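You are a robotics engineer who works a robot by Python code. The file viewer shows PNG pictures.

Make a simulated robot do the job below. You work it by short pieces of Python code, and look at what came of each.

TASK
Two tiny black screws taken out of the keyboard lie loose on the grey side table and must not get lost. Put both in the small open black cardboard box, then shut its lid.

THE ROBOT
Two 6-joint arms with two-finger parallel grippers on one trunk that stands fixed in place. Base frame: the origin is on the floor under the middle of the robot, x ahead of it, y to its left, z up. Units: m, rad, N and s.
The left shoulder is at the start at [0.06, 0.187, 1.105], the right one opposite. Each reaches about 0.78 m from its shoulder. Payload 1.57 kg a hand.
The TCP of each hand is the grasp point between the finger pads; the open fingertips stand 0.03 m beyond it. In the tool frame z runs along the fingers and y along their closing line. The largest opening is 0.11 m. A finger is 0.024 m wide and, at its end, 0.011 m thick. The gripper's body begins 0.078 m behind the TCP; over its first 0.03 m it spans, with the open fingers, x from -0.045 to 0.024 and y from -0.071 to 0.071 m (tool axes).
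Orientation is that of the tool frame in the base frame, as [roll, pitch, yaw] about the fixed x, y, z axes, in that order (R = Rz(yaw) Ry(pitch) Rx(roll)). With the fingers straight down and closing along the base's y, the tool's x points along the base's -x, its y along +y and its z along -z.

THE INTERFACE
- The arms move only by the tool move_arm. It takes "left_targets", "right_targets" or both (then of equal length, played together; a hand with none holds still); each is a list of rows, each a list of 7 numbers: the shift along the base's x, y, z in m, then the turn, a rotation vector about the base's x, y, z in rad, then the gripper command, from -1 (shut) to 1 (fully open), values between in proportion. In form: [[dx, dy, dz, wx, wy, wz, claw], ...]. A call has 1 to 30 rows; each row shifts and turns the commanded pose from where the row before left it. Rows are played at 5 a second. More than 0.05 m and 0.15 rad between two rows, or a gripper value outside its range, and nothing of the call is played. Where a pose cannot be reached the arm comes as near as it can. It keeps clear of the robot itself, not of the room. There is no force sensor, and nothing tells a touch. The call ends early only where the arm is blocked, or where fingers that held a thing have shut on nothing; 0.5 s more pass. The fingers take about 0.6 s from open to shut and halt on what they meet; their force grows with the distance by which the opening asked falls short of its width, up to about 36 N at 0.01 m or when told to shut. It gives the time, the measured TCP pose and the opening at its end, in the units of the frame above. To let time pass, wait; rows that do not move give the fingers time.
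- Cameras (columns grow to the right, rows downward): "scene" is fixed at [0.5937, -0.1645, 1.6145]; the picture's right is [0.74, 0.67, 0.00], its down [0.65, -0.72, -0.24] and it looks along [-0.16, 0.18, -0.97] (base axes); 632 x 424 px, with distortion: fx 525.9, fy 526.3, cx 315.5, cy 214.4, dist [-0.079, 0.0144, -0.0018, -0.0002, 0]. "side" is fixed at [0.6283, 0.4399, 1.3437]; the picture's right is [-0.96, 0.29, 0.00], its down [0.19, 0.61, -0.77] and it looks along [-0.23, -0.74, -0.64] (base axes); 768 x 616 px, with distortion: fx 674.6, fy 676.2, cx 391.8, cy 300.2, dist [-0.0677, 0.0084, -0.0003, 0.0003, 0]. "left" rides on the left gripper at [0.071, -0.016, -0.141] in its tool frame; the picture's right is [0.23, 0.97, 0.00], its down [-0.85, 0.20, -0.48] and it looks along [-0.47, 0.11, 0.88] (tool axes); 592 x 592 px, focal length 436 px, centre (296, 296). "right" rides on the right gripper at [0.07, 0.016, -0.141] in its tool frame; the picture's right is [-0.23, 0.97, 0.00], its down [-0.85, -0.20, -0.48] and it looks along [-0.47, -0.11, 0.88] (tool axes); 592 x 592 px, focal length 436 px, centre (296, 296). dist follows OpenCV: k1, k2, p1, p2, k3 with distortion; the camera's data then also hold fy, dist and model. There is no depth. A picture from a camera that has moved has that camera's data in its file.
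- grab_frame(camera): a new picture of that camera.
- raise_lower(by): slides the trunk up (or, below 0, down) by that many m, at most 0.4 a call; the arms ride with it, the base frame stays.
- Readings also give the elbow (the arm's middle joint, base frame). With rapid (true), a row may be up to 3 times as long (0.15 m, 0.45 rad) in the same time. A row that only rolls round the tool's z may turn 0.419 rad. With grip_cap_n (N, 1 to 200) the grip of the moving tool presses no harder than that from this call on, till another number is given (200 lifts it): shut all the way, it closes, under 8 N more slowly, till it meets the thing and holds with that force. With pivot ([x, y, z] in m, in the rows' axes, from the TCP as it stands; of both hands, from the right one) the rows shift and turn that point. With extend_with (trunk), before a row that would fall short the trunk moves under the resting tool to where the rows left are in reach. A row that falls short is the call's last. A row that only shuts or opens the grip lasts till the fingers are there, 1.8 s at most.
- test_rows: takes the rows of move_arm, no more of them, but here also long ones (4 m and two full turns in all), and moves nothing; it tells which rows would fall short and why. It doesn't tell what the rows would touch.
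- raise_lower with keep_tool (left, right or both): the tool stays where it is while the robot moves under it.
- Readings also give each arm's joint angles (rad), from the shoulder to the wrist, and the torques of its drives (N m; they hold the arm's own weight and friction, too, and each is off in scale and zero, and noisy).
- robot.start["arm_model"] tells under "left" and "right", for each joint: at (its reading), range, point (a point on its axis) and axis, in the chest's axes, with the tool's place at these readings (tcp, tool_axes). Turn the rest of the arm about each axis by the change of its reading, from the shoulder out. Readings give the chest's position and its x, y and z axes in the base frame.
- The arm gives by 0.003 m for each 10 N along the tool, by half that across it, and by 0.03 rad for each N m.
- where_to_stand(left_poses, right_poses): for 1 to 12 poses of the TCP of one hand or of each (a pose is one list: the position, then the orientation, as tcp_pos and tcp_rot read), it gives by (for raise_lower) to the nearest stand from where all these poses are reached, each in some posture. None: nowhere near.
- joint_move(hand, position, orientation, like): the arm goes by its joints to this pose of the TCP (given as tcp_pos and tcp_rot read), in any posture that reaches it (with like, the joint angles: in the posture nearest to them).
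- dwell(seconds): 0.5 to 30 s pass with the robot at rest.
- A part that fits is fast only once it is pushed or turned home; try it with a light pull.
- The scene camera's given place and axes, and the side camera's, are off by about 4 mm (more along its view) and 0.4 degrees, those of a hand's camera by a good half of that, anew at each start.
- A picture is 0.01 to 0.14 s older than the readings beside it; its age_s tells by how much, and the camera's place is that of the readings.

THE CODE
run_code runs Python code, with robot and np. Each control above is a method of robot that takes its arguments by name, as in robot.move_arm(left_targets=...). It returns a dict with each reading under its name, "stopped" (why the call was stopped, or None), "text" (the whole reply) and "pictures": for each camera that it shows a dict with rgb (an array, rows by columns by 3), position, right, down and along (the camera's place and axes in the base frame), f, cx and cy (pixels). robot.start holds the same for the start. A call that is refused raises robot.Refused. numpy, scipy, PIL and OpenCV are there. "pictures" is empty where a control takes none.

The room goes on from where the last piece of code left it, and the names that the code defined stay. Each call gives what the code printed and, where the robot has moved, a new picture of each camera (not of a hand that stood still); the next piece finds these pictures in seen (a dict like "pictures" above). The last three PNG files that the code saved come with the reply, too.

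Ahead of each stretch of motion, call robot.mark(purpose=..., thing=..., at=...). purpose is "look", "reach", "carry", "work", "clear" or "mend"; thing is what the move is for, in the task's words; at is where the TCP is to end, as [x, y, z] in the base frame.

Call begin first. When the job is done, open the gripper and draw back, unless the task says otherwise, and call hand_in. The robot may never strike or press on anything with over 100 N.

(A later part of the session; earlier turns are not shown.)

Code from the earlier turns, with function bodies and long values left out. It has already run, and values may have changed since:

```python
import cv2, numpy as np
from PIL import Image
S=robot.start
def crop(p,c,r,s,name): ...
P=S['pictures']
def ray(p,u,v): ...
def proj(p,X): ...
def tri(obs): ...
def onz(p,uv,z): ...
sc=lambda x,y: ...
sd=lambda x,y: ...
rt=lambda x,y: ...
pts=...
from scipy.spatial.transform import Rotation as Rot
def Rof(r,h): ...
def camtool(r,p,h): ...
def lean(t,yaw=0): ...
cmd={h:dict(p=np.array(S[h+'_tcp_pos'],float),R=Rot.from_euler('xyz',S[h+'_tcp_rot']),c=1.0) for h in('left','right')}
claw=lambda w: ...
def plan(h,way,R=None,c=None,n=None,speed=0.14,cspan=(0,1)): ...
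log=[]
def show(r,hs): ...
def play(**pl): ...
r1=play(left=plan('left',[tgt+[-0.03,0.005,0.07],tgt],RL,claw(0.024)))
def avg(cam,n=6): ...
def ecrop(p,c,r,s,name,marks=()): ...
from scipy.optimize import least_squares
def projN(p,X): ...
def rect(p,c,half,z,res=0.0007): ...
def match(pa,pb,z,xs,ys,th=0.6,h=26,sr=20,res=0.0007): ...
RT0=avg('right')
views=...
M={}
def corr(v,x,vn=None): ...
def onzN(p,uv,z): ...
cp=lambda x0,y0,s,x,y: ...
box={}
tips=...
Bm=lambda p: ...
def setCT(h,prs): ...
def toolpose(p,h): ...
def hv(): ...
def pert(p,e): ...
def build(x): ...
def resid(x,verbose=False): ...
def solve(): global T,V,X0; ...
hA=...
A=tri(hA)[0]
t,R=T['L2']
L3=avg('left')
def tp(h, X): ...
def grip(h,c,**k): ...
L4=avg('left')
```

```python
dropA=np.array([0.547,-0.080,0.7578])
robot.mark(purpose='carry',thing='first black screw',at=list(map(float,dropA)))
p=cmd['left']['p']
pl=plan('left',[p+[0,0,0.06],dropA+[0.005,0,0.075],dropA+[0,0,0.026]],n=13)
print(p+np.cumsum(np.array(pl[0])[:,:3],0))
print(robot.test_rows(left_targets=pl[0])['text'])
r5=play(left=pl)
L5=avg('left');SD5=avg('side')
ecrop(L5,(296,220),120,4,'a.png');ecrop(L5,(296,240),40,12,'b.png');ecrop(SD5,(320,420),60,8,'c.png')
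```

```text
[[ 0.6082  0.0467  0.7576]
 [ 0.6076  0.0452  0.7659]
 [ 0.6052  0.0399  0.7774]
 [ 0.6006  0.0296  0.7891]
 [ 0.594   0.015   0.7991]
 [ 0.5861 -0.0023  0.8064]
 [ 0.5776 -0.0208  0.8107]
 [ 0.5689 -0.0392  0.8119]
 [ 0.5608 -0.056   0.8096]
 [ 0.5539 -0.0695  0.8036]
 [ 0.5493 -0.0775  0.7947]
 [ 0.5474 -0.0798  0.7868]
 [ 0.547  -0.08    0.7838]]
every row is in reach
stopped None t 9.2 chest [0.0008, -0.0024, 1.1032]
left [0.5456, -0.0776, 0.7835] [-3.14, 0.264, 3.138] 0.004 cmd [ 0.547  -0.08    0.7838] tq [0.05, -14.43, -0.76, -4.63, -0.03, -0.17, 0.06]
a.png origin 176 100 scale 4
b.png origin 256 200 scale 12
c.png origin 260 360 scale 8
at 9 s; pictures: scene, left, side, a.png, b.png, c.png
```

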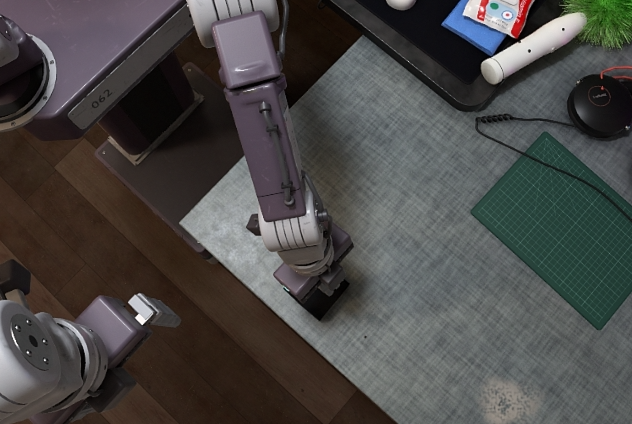

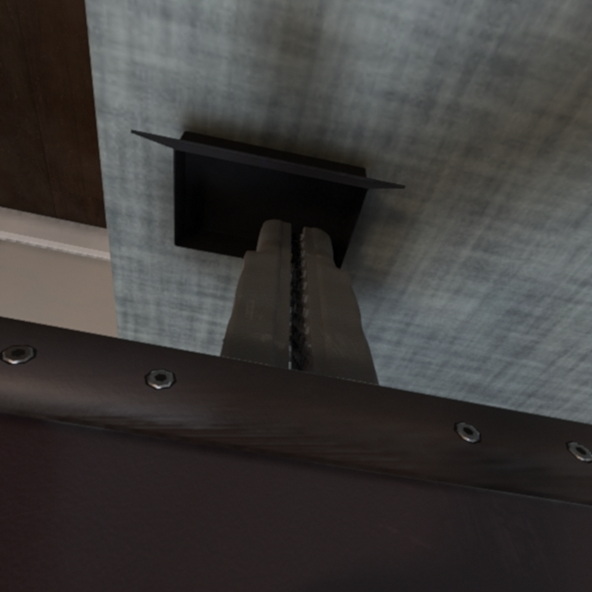

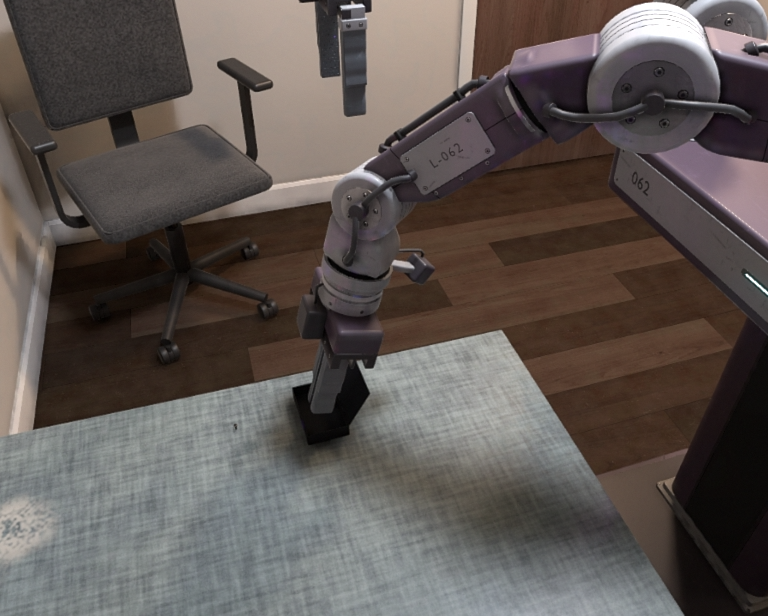

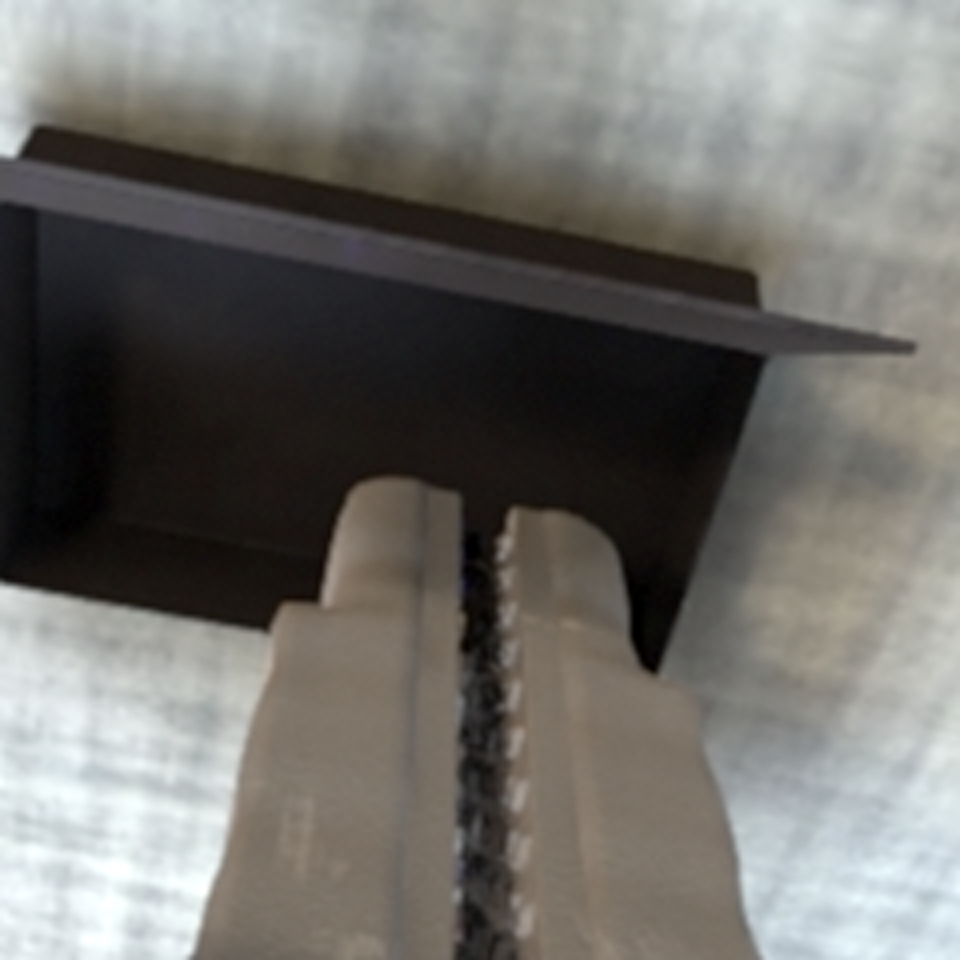

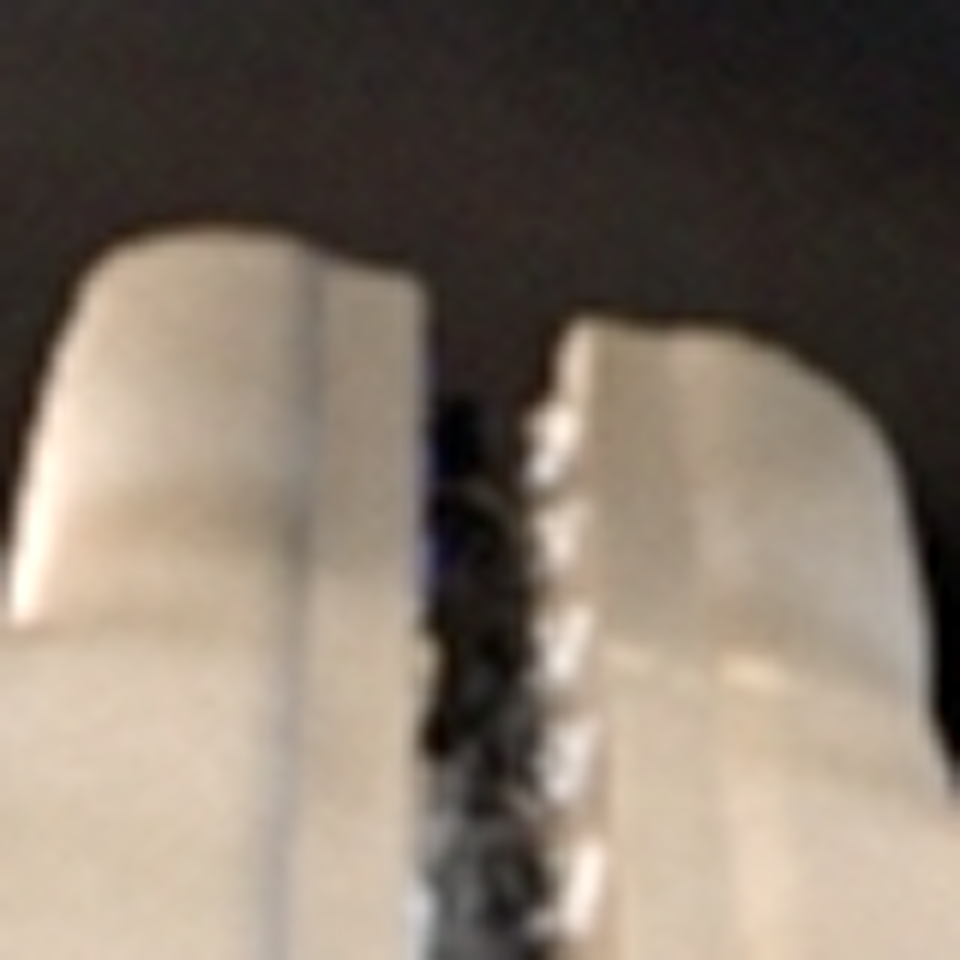

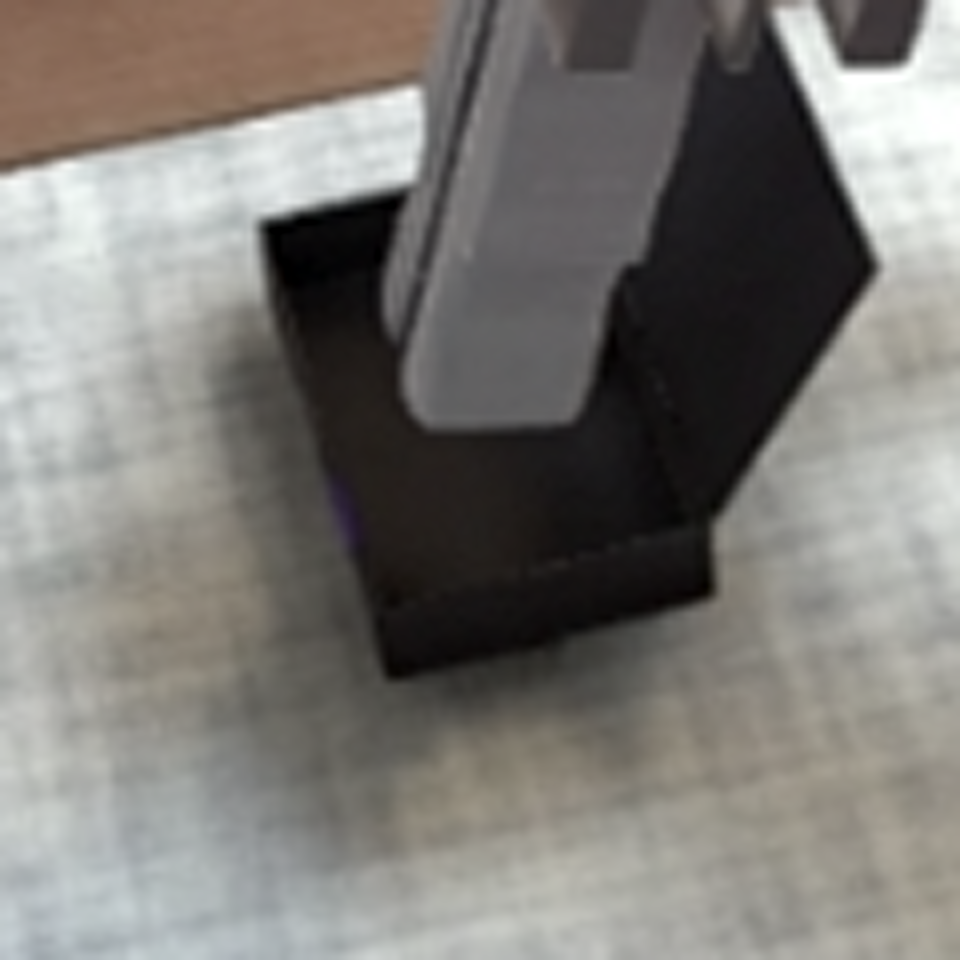

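```python
r6=play(left=plan('left',[dropA+[0.0005,-0.001,0]],n=5))
assert r6['stopped'] is None and r6['left_gripper_width']>0.002
robot.mark(purpose='clear',thing='first black screw',at=[0.47,0.11,0.93])
r7=grip('left',claw(0.014))
L7=avg('left',10)
ecrop(L7,(296,240),40,12,'b.png')
```

```text
stopped None t 10.6 chest [0.0009, -0.0015, 1.1042]
left [0.5475, -0.0808, 0.7591] [-3.14, 0.264, 3.138] 0.0039 cmd [ 0.5475 -0.081   0.7578] tq [0.14, -14.2, -0.47, -3.89, -0.05, -0.17, -0.01]
stopped None t 11.4 chest [0.0012, -0.0017, 1.1041]
left [0.5475, -0.0818, 0.7589] [-3.139, 0.262, -3.14] 0.0141 cmd [ 0.5475 -0.081   0.7578] tq [0.13, -15.36, -0.53, -4.44, -0.17, -0.22, 0.03]
b.png origin 256 200 scale 12
at 15 s; pictures: scene, left, side, b.png
```

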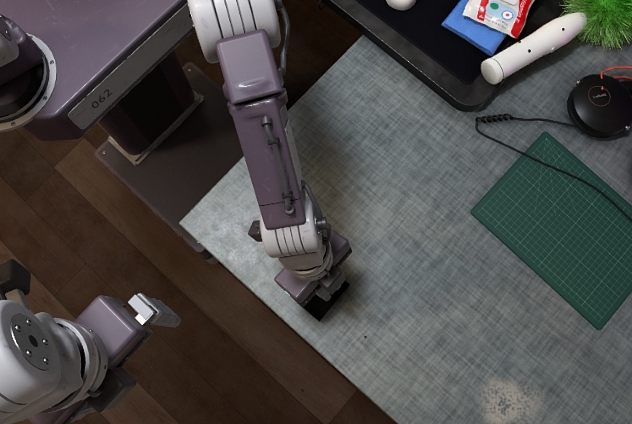

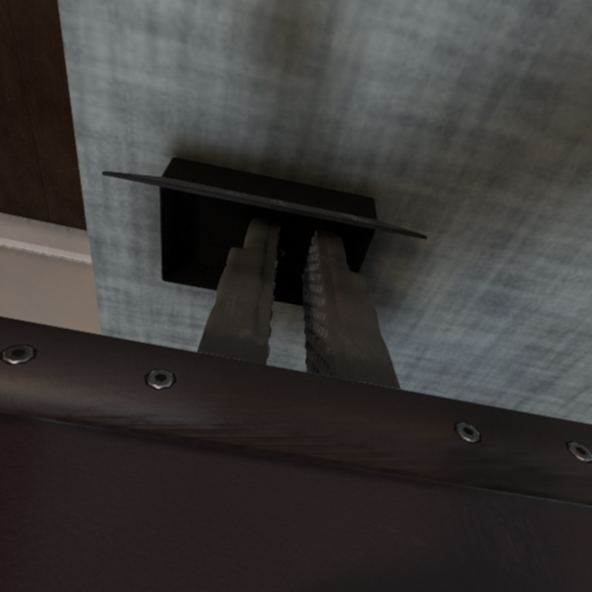

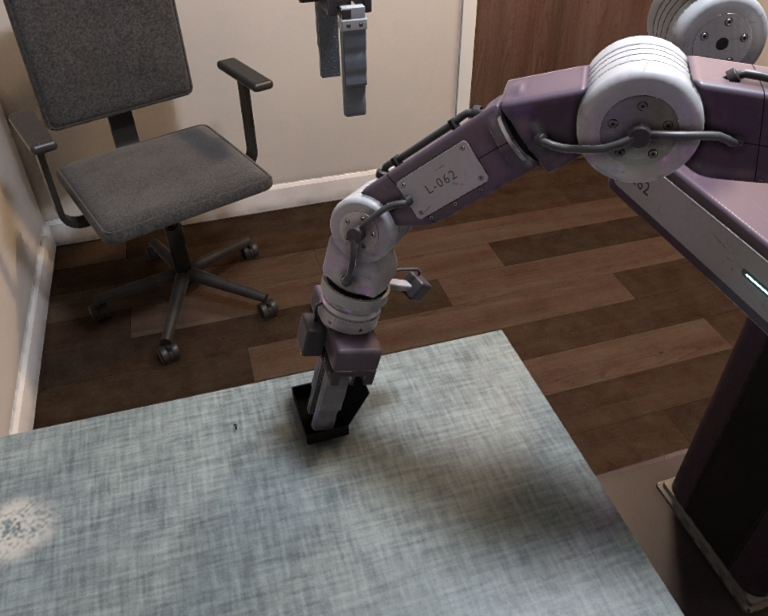

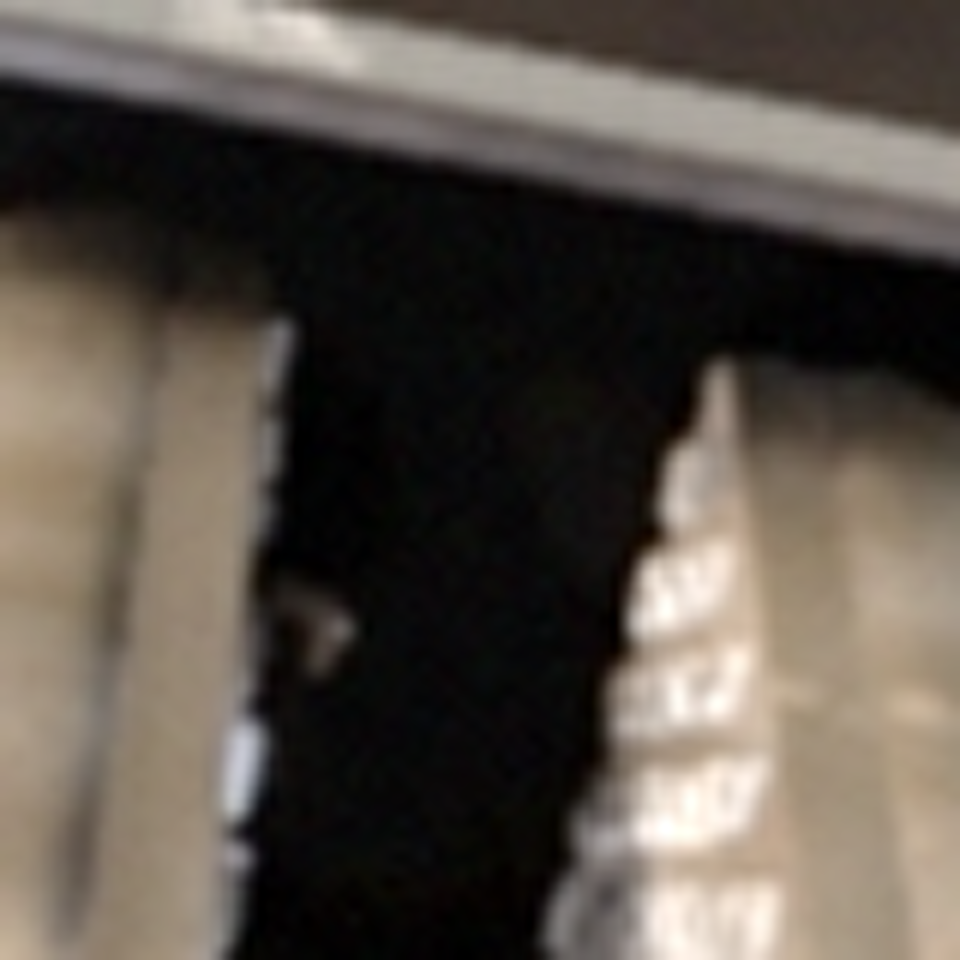

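```python
r8=play(left=plan('left',[cmd['left']['p']+[0,0.003,0.05]],n=5))
L8=avg('left',10);SD8=avg('side',10)
def dcrop(p,c,r,s,name,hi=60,marks=()):
    im=p.get('f32',p['rgb']).astype(np.float32);x0=int(c[0]-r);y0=int(c[1]-r)
    im=np.pad(im,((200,200),(200,200),(0,0)),mode='edge')
    I=np.clip(im[y0+200:y0+200+2*r,x0+200:x0+200+2*r]/hi,0,1)*255
    I=np.clip(cv2.resize(I,None,fx=s,fy=s,interpolation=cv2.INTER_CUBIC),0,255).astype(np.uint8)
    for m in marks: cv2.drawMarker(I,(int((m[0]-x0+.5)*s),int((m[1]-y0+.5)*s)),(255,0,0),cv2.MARKER_CROSS,10,1)
    Image.fromarray(I).save(name);print(name,'origin',x0,y0,'scale',s)
dcrop(L8,(275,170),100,5,'a.png');dcrop(SD8,(325,410),45,10,'b.png')
```

```text
stopped None t 15.9 chest [0.0012, -0.0017, 1.1042]
left [0.5464, -0.0771, 0.8083] [-3.139, 0.263, 3.141] 0.0141 cmd [ 0.5475 -0.078   0.8078] tq [-0.12, -14.32, -0.38, -4.89, -0.05, -0.11, -0.01]
a.png origin 175 70 scale 5
b.png origin 280 365 scale 10
at 16 s; pictures: scene, left, side, a.png, b.png
```

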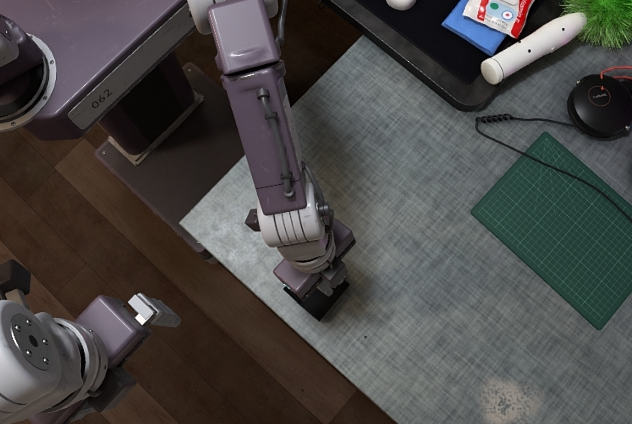

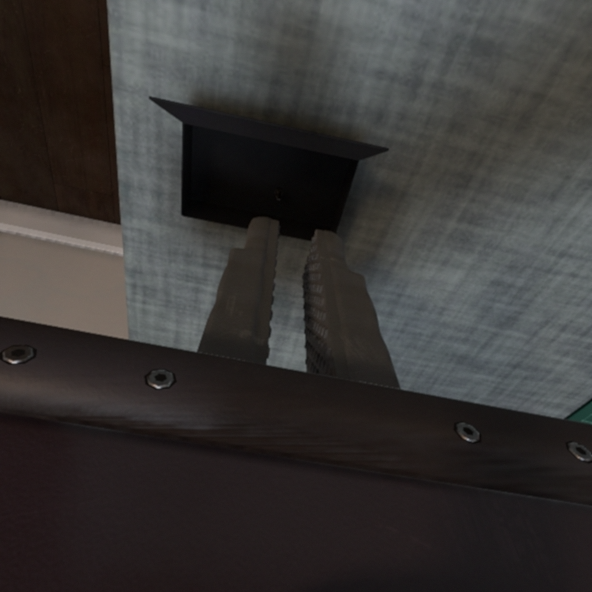

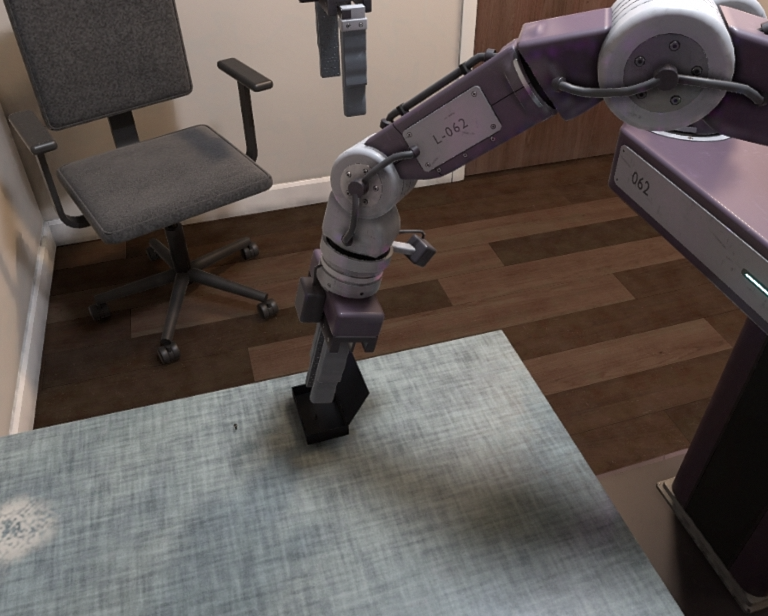

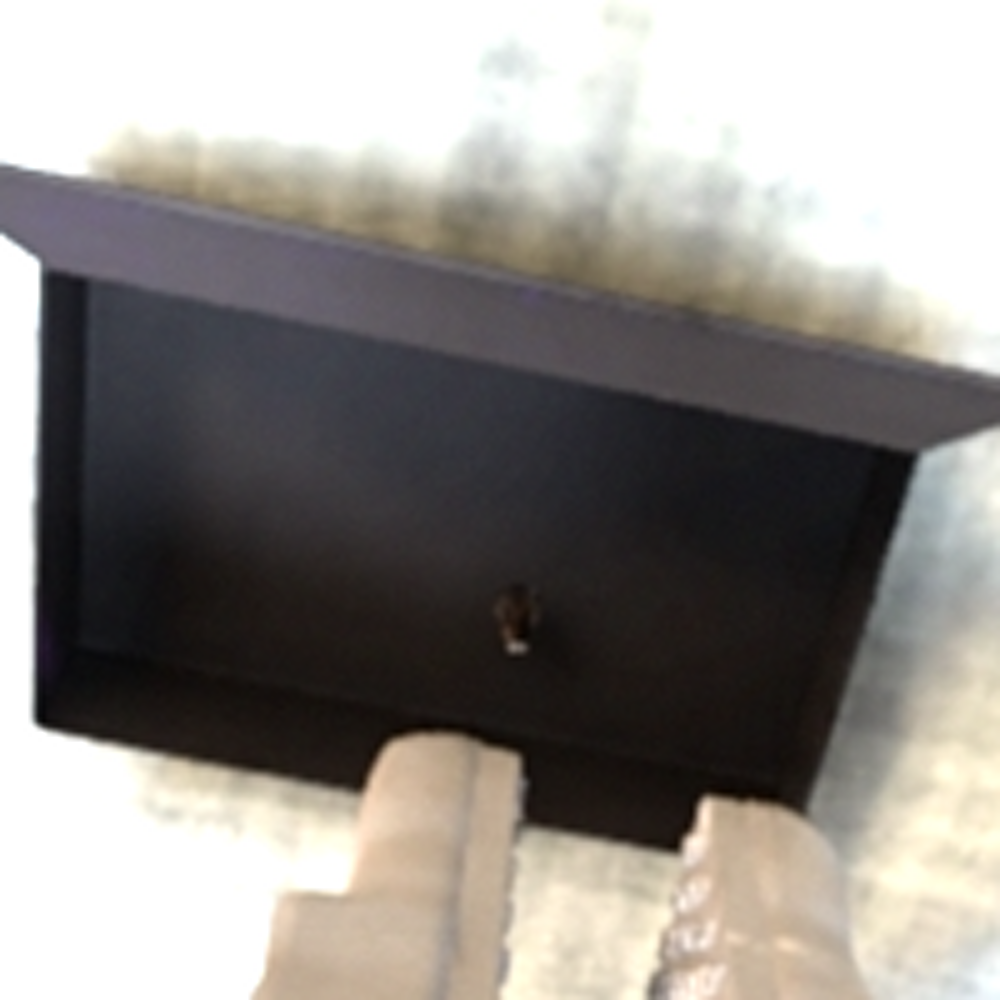

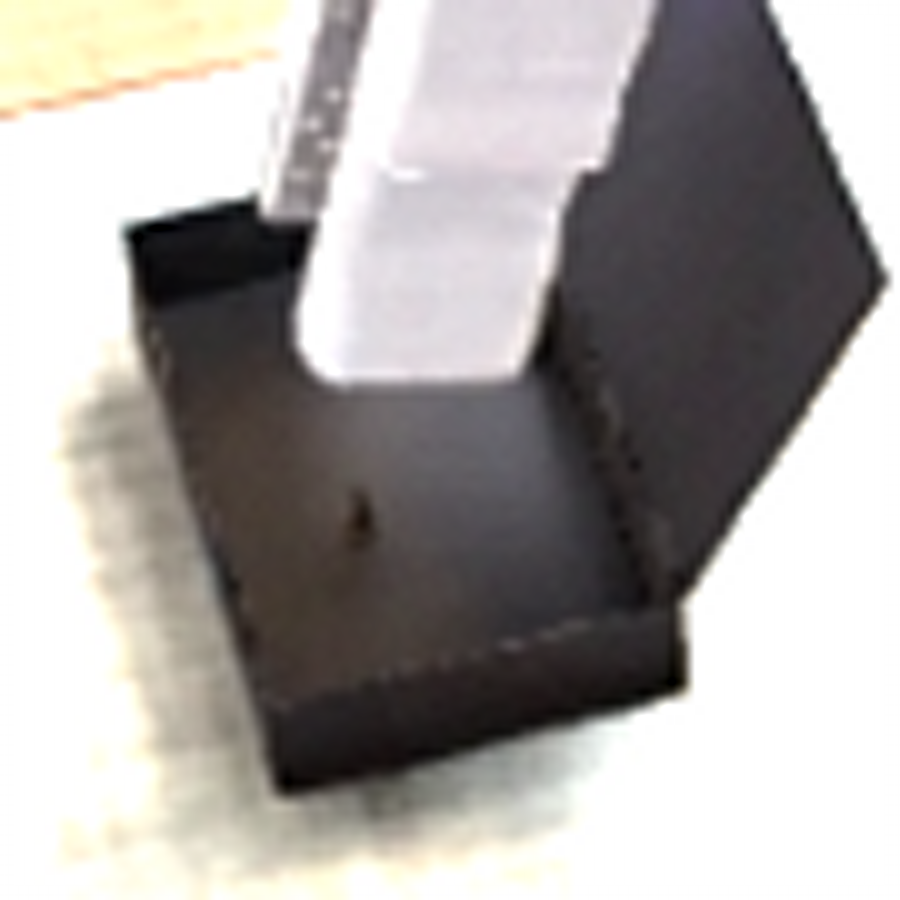

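```python
cv=lambda p,c:corr((p,c,None),X0)
print('screw 1 in box',tri([(cv(L8,'left'),cp(175,70,5,517,610)),(cv(SD8,'side'),cp(280,365,10,360,530))]))
hB=[(V['L1'],cp(-3,175,25,250,438)),(V['SD1'],cp(220,412,25,385,330)),(V['SC1'],cp(350,322,25,388,376))]
B=tri(hB)[0];print(tri(hB))
RR=lean(20);GR=np.array([0.006,0,0.0265])
pickB=B-RR.apply(GR)
robot.mark(purpose='reach',thing='second black screw',at=list(map(float,pickB)))
pl=plan('left',[[0.535,0.03,0.90],[0.44,0.12,0.96]],lean(0),1.0,n=16,cspan=(0.3,1))
pr=plan('right',[pickB+[-0.04,-0.06,0.17],pickB+[0,0,0.04]],RR,claw(0.024),n=16)
print(robot.test_rows(left_targets=pl[0],right_targets=pr[0])['text'])
r9=play(left=pl,right=pr)
R9=avg('right');SD9=avg('side')
ecrop(R9,(296,230),60,8,'a.png');ecrop(SD9,(235,405),35,14,'c.png')
```

```text
screw 1 in box (array([ 0.559 , -0.0857,  0.7249]), [0.0003, 0.0003])
(array([ 0.6524, -0.1004,  0.7274]), [0.0003, 0.0003, 0.0003])
every row is in reach
stopped None t 20.3 chest [0.0026, -0.0013, 1.105]
left [0.4389, 0.1204, 0.9599] [-3.14, 0.004, -3.141] 0.11 cmd [0.44 0.12 0.96] tq [-0.11, -10.06, -0.41, -4.42, 0.04, 0.07, 0.08]
right [0.6448, -0.0997, 0.7956] [-3.138, 0.349, 3.138] 0.0241 cmd [ 0.649  -0.1004  0.7944] tq [0.88, -16.32, -0.95, -4.3, -0.15, -0.35, 0.11]
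a.png origin 236 170 scale 8
c.png origin 200 370 scale 14
at 20 s; pictures: scene, right, left, side, a.png, c.png
```

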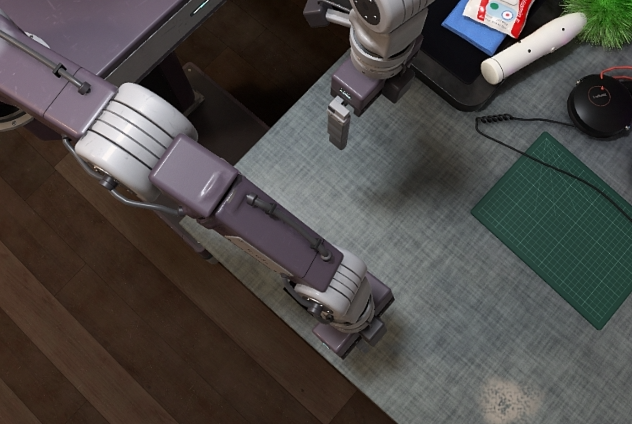

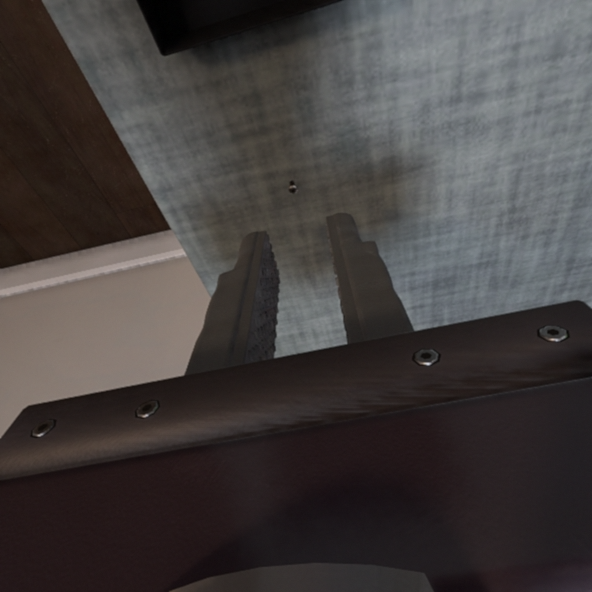

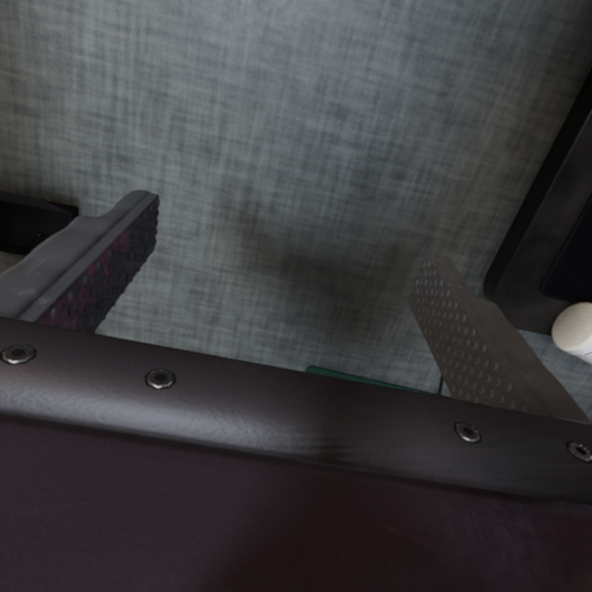

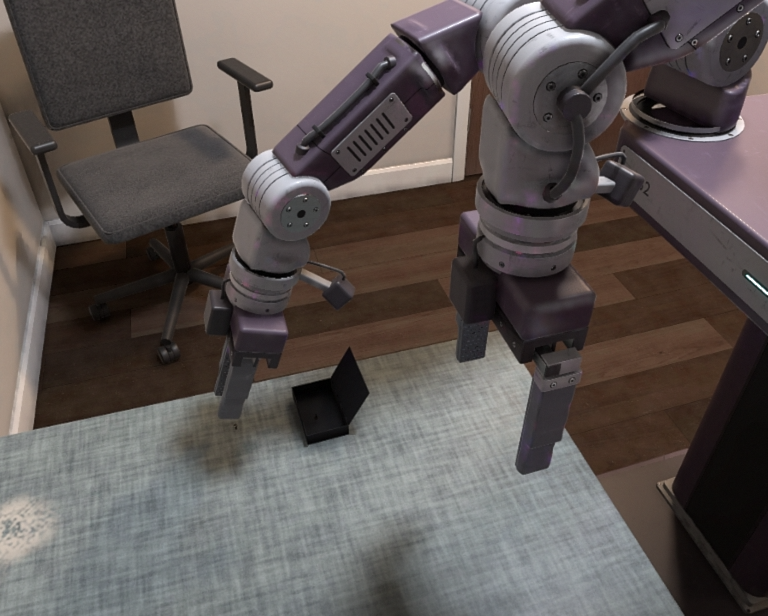

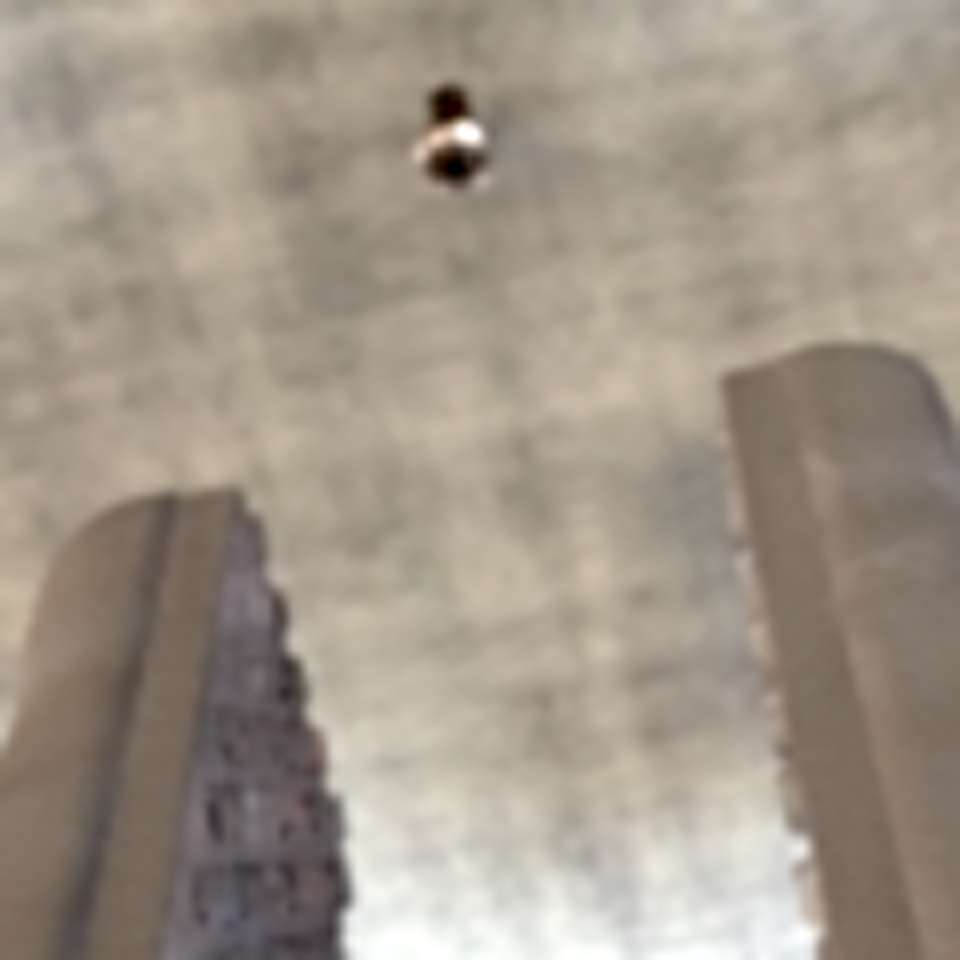

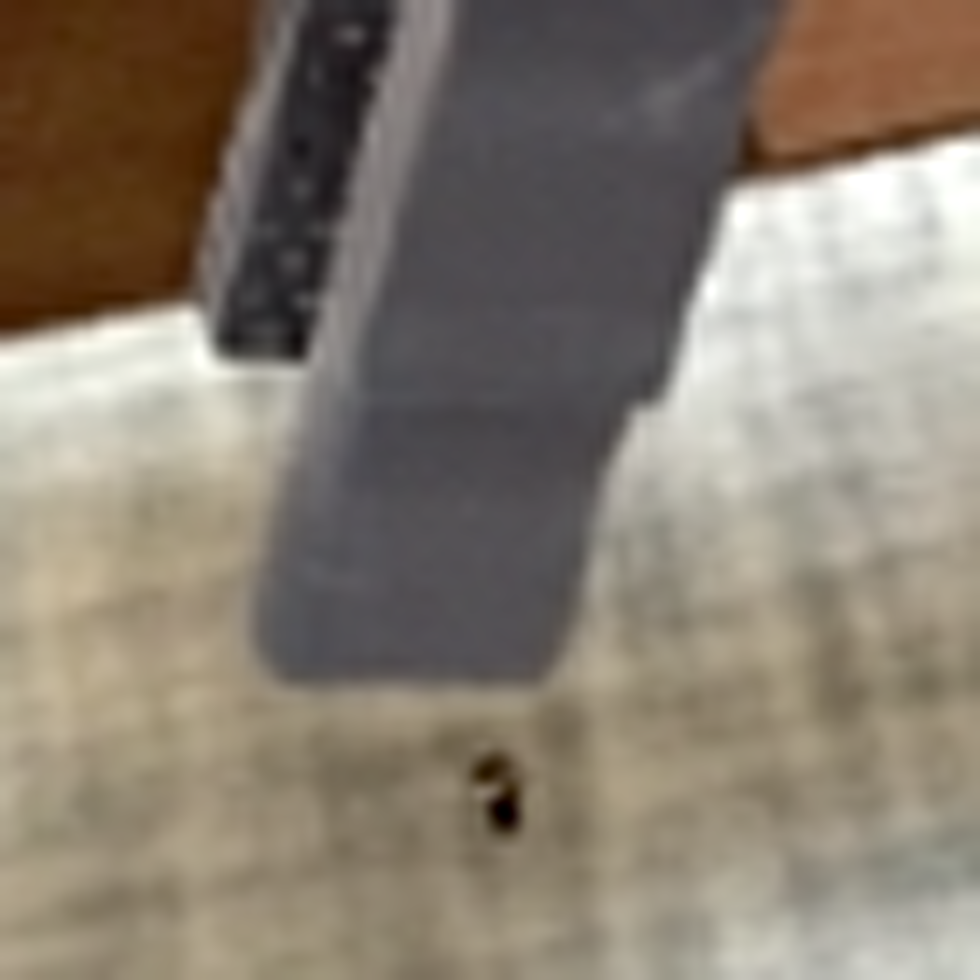

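```python
views['R9']=(R9,'right',r9);views['SD9']=(SD9,'side',None)
setCT('right',[(S,P['right']),(r1,RT0),(r9,R9)])
for a,b in[('R9','L1'),('R9','SD'),('R9','SC'),('R9','R0')]:
    M[a,b]=match(views[a][0],views[b][0],0.724,np.arange(0.6,0.85,0.016),np.arange(-0.135,0.15,0.016),th=0.75,sr=14,h=20);print(a,b,len(M[a,b]))
tips+=[('R9','right',r9,1,-1,cp(236,170,8,240,486)),('R9','right',r9,1,1,cp(236,170,8,721,377)),('SD9','right',r9,-1,-1,cp(200,370,14,215,360))]
solve()
hB=[(V['R9'],cp(236,170,8,453,152)),(V['L1'],cp(-3,175,25,250,438)),(V['SD1'],cp(220,412,25,385,330)),(V['SC1'],cp(350,322,25,388,376))]
B=tri(hB)[0];print(tri(hB))
t,R=T['R9'];print(t,camtool(r9,R9,'right')['position']);d=onz(V['R9'],hB[0][1],B[2])-(t+R@GR);print('move',d,'low corner after',t+d+R@[.012,0,.03])
```

```text
R9 L1 23
R9 SD 70
R9 SC 69
R9 R0 3
[[ 0.0005 -0.0019  0.0023 -0.0022  0.0027  0.0035]
 [-0.0022  0.0013 -0.0062 -0.0001  0.0004  0.0031]
 [-0.0022  0.0032  0.0008 -0.0018  0.0053  0.0017]
 [ 0.0027  0.0019 -0.0021  0.0009  0.0033  0.0051]]
[ 0.7209  0.0008  0.0024 -0.0002 -0.0009 -0.0002]
sd z
0.0005183737606601719
[[ 0.0001 -0.0009 -0.0002 -0.0007 -0.0007  0.0009]
 [-0.     -0.0001  0.      0.0013 -0.0004  0.    ]
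 [-0.0001 -0.0001  0.0001 -0.0001 -0.0002  0.0006]
 [-0.0006  0.0005  0.0012  0.0003  0.0007 -0.0015]
 [ 0.0003  0.0004 -0.0004  0.001   0.0002 -0.0003]]
L0 L1 [0.06 0.05]; L0 SD [0.04 0.04]; L1 SD [0.05 0.05]; SD SC [0.04 0.04]; L0 SC [0.05 0.05]; L1 SC [0.04 0.04]; R0 SD1 [0.05 0.07]; R0 L0 [0.05 0.08]; R0 SC1 [0.11 0.03]; L2 L1 [0.04 0.07]; L2 SD [0.04 0.08]; L2 SC [0.05 0.08]; L2 L0 [0.04 0.09]; R9 L1 [0.1  0.15]; R9 SD [0.07 0.08]; R9 SC [0.07 0.08]; R9 R0 [0.04 0.01]; L0 [0.3 0.4]; L0 [ 1.  -1.4]; L0 [ 0.9 -1.6]; L0 [-0.6  0.8]; L1 [ 0.1 -0. ]; L1 [-1.  -0.7]; SD [-0.4 -0.3]; SD [ 0.  -0.2]; SD1 [-0.2 -0. ]; R0 [-0.5  0.4]; R0 [-0.2 -1. ]; R0 [0.4 0.5]; R0 [ 0.7 -0.3]; L2 [-0.6  0.6]; L2 [0.3 0. ]; SD2 [-0.2  0.5]; R9 [ 0.1 -0.1]; R9 [-0.8  0.1]; SD9 [-0.4 -0.3]; 
(array([ 0.652 , -0.1005,  0.7277]), [0.0002, 0.0002, 0.0003, 0.0004])
[ 0.6459 -0.1002  0.7949] [ 0.0686  0.0147 -0.1399]
move [ 0.0024 -0.0001 -0.0402] low corner after [ 0.6474 -0.1004  0.7224]
at 20 s; pictures: none, as the robot has not moved
```

```python
pr=plan('right',[cmd['right']['p']+[0.0015,0,-0.0393]],c=claw(0.014),n=7,cspan=(0,0.6))
print(robot.test_rows(right_targets=pr[0])['text'])
r10=play(right=pr)
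R10=avg('right');SD10=avg('side')
ecrop(R10,(296,240),40,12,'a.png',marks=[tp('right',GR)]);ecrop(SD10,(235,425),35,14,'c.png')
```

```text
every row is in reach
stopped None t 21.9 chest [0.0027, -0.0013, 1.105]
right [0.6473, -0.0987, 0.7552] [-3.138, 0.345, 3.138] 0.0143 cmd [ 0.6505 -0.1004  0.7551] tq [1.01, -16.78, -0.91, -3.82, -0.11, -0.49, 0.1]
a.png origin 256 200 scale 12
c.png origin 200 390 scale 14
at 22 s; pictures: scene, right, side, a.png, c.png
```

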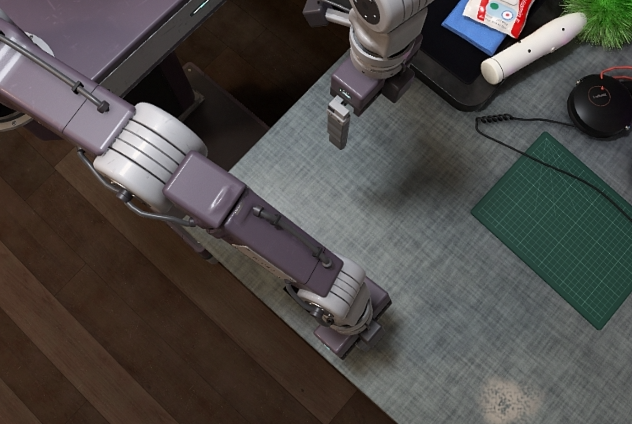

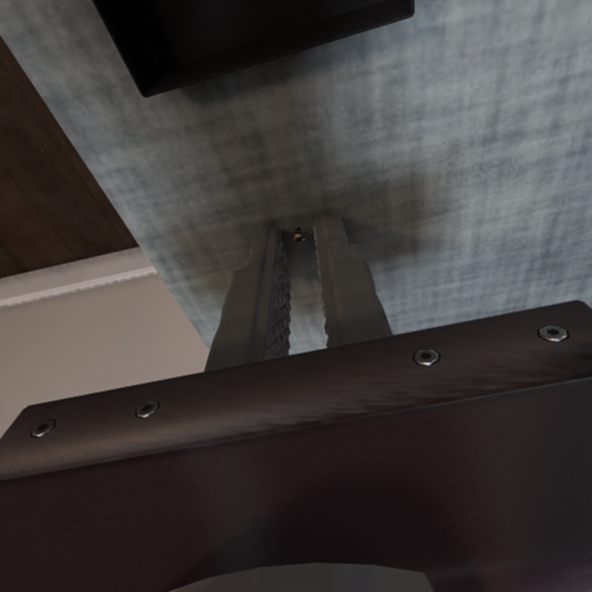

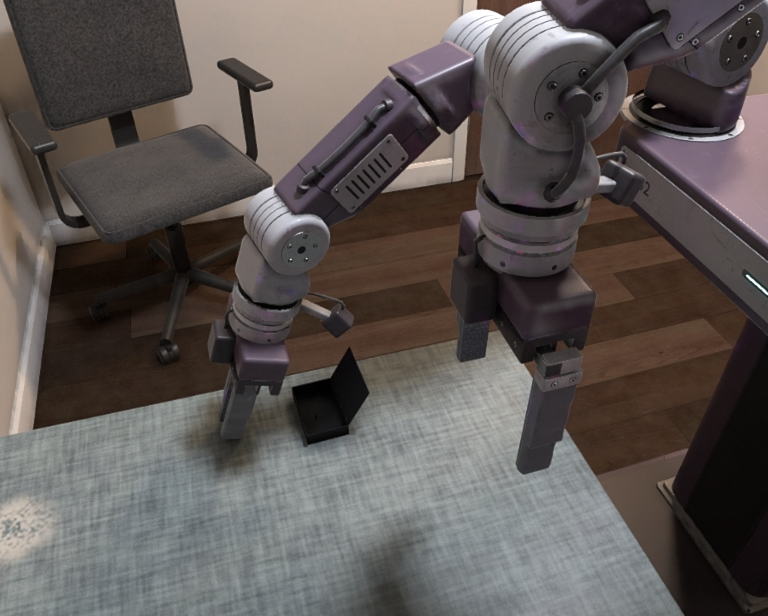

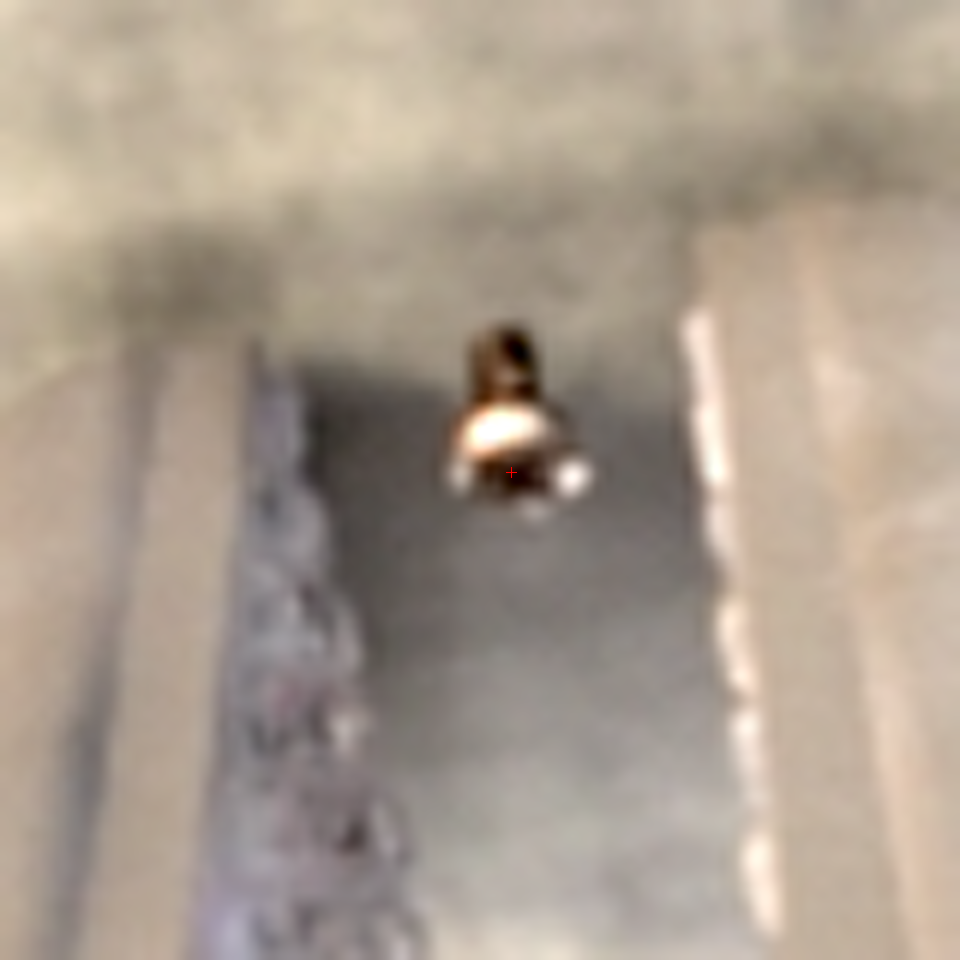

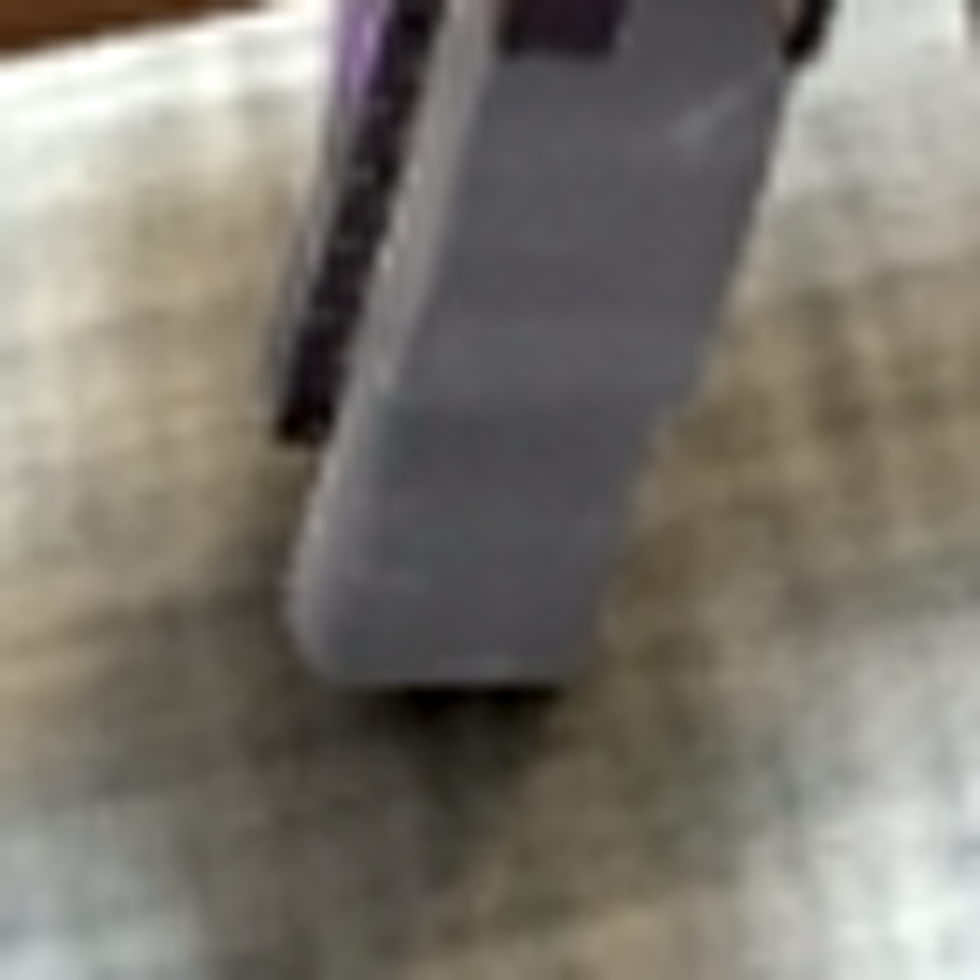

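```python
r11=grip('right',-1,grip_cap_n=7)
R11=avg('right')
ecrop(R11,(296,240),40,12,'a.png',marks=[tp('right',GR)])
for k,o in pts.items():
    if k in'AB':continue
    t=tri([(V[n],q[1]) for n,q in zip(('SC','SD','R0'),o)]);box[k]=t[0];print(k,t)
dcrop(SD10,(330,398),55,9,'b.png',hi=90,marks=[projN(V['SD'],b) for b in box.values()])
```

```text
stopped None t 22.9 chest [0.0026, -0.0014, 1.105]
right [0.6487, -0.0994, 0.7561] [3.139, 0.353, 3.138] 0.0031 cmd [ 0.6505 -0.1004  0.7551] tq [0.49, -15.8, -1.0, -4.03, -0.12, -0.37, 0.15]
a.png origin 256 200 scale 12
lidL (array([ 0.5004, -0.0537,  0.7832]), [0.0001, 0.0002, 0.0001])
lidR (array([ 0.5028, -0.1331,  0.783 ]), [0.0002, 0.0001, 0.0001])
hingeL (array([ 0.5268, -0.0534,  0.7376]), [0.0004, 0.0004, 0.0003])
hingeR (array([ 0.5294, -0.1317,  0.7368]), [0.0025, 0.0013, 0.0014])
frontL (array([ 0.5754, -0.0517,  0.7372]), [0.0001, 0.0001, 0.0])
frontR (array([ 0.5778, -0.1303,  0.7382]), [0.0015, 0.0001, 0.0015])
b.png origin 275 343 scale 9
at 23 s; pictures: scene, right, side, a.png, b.png
```

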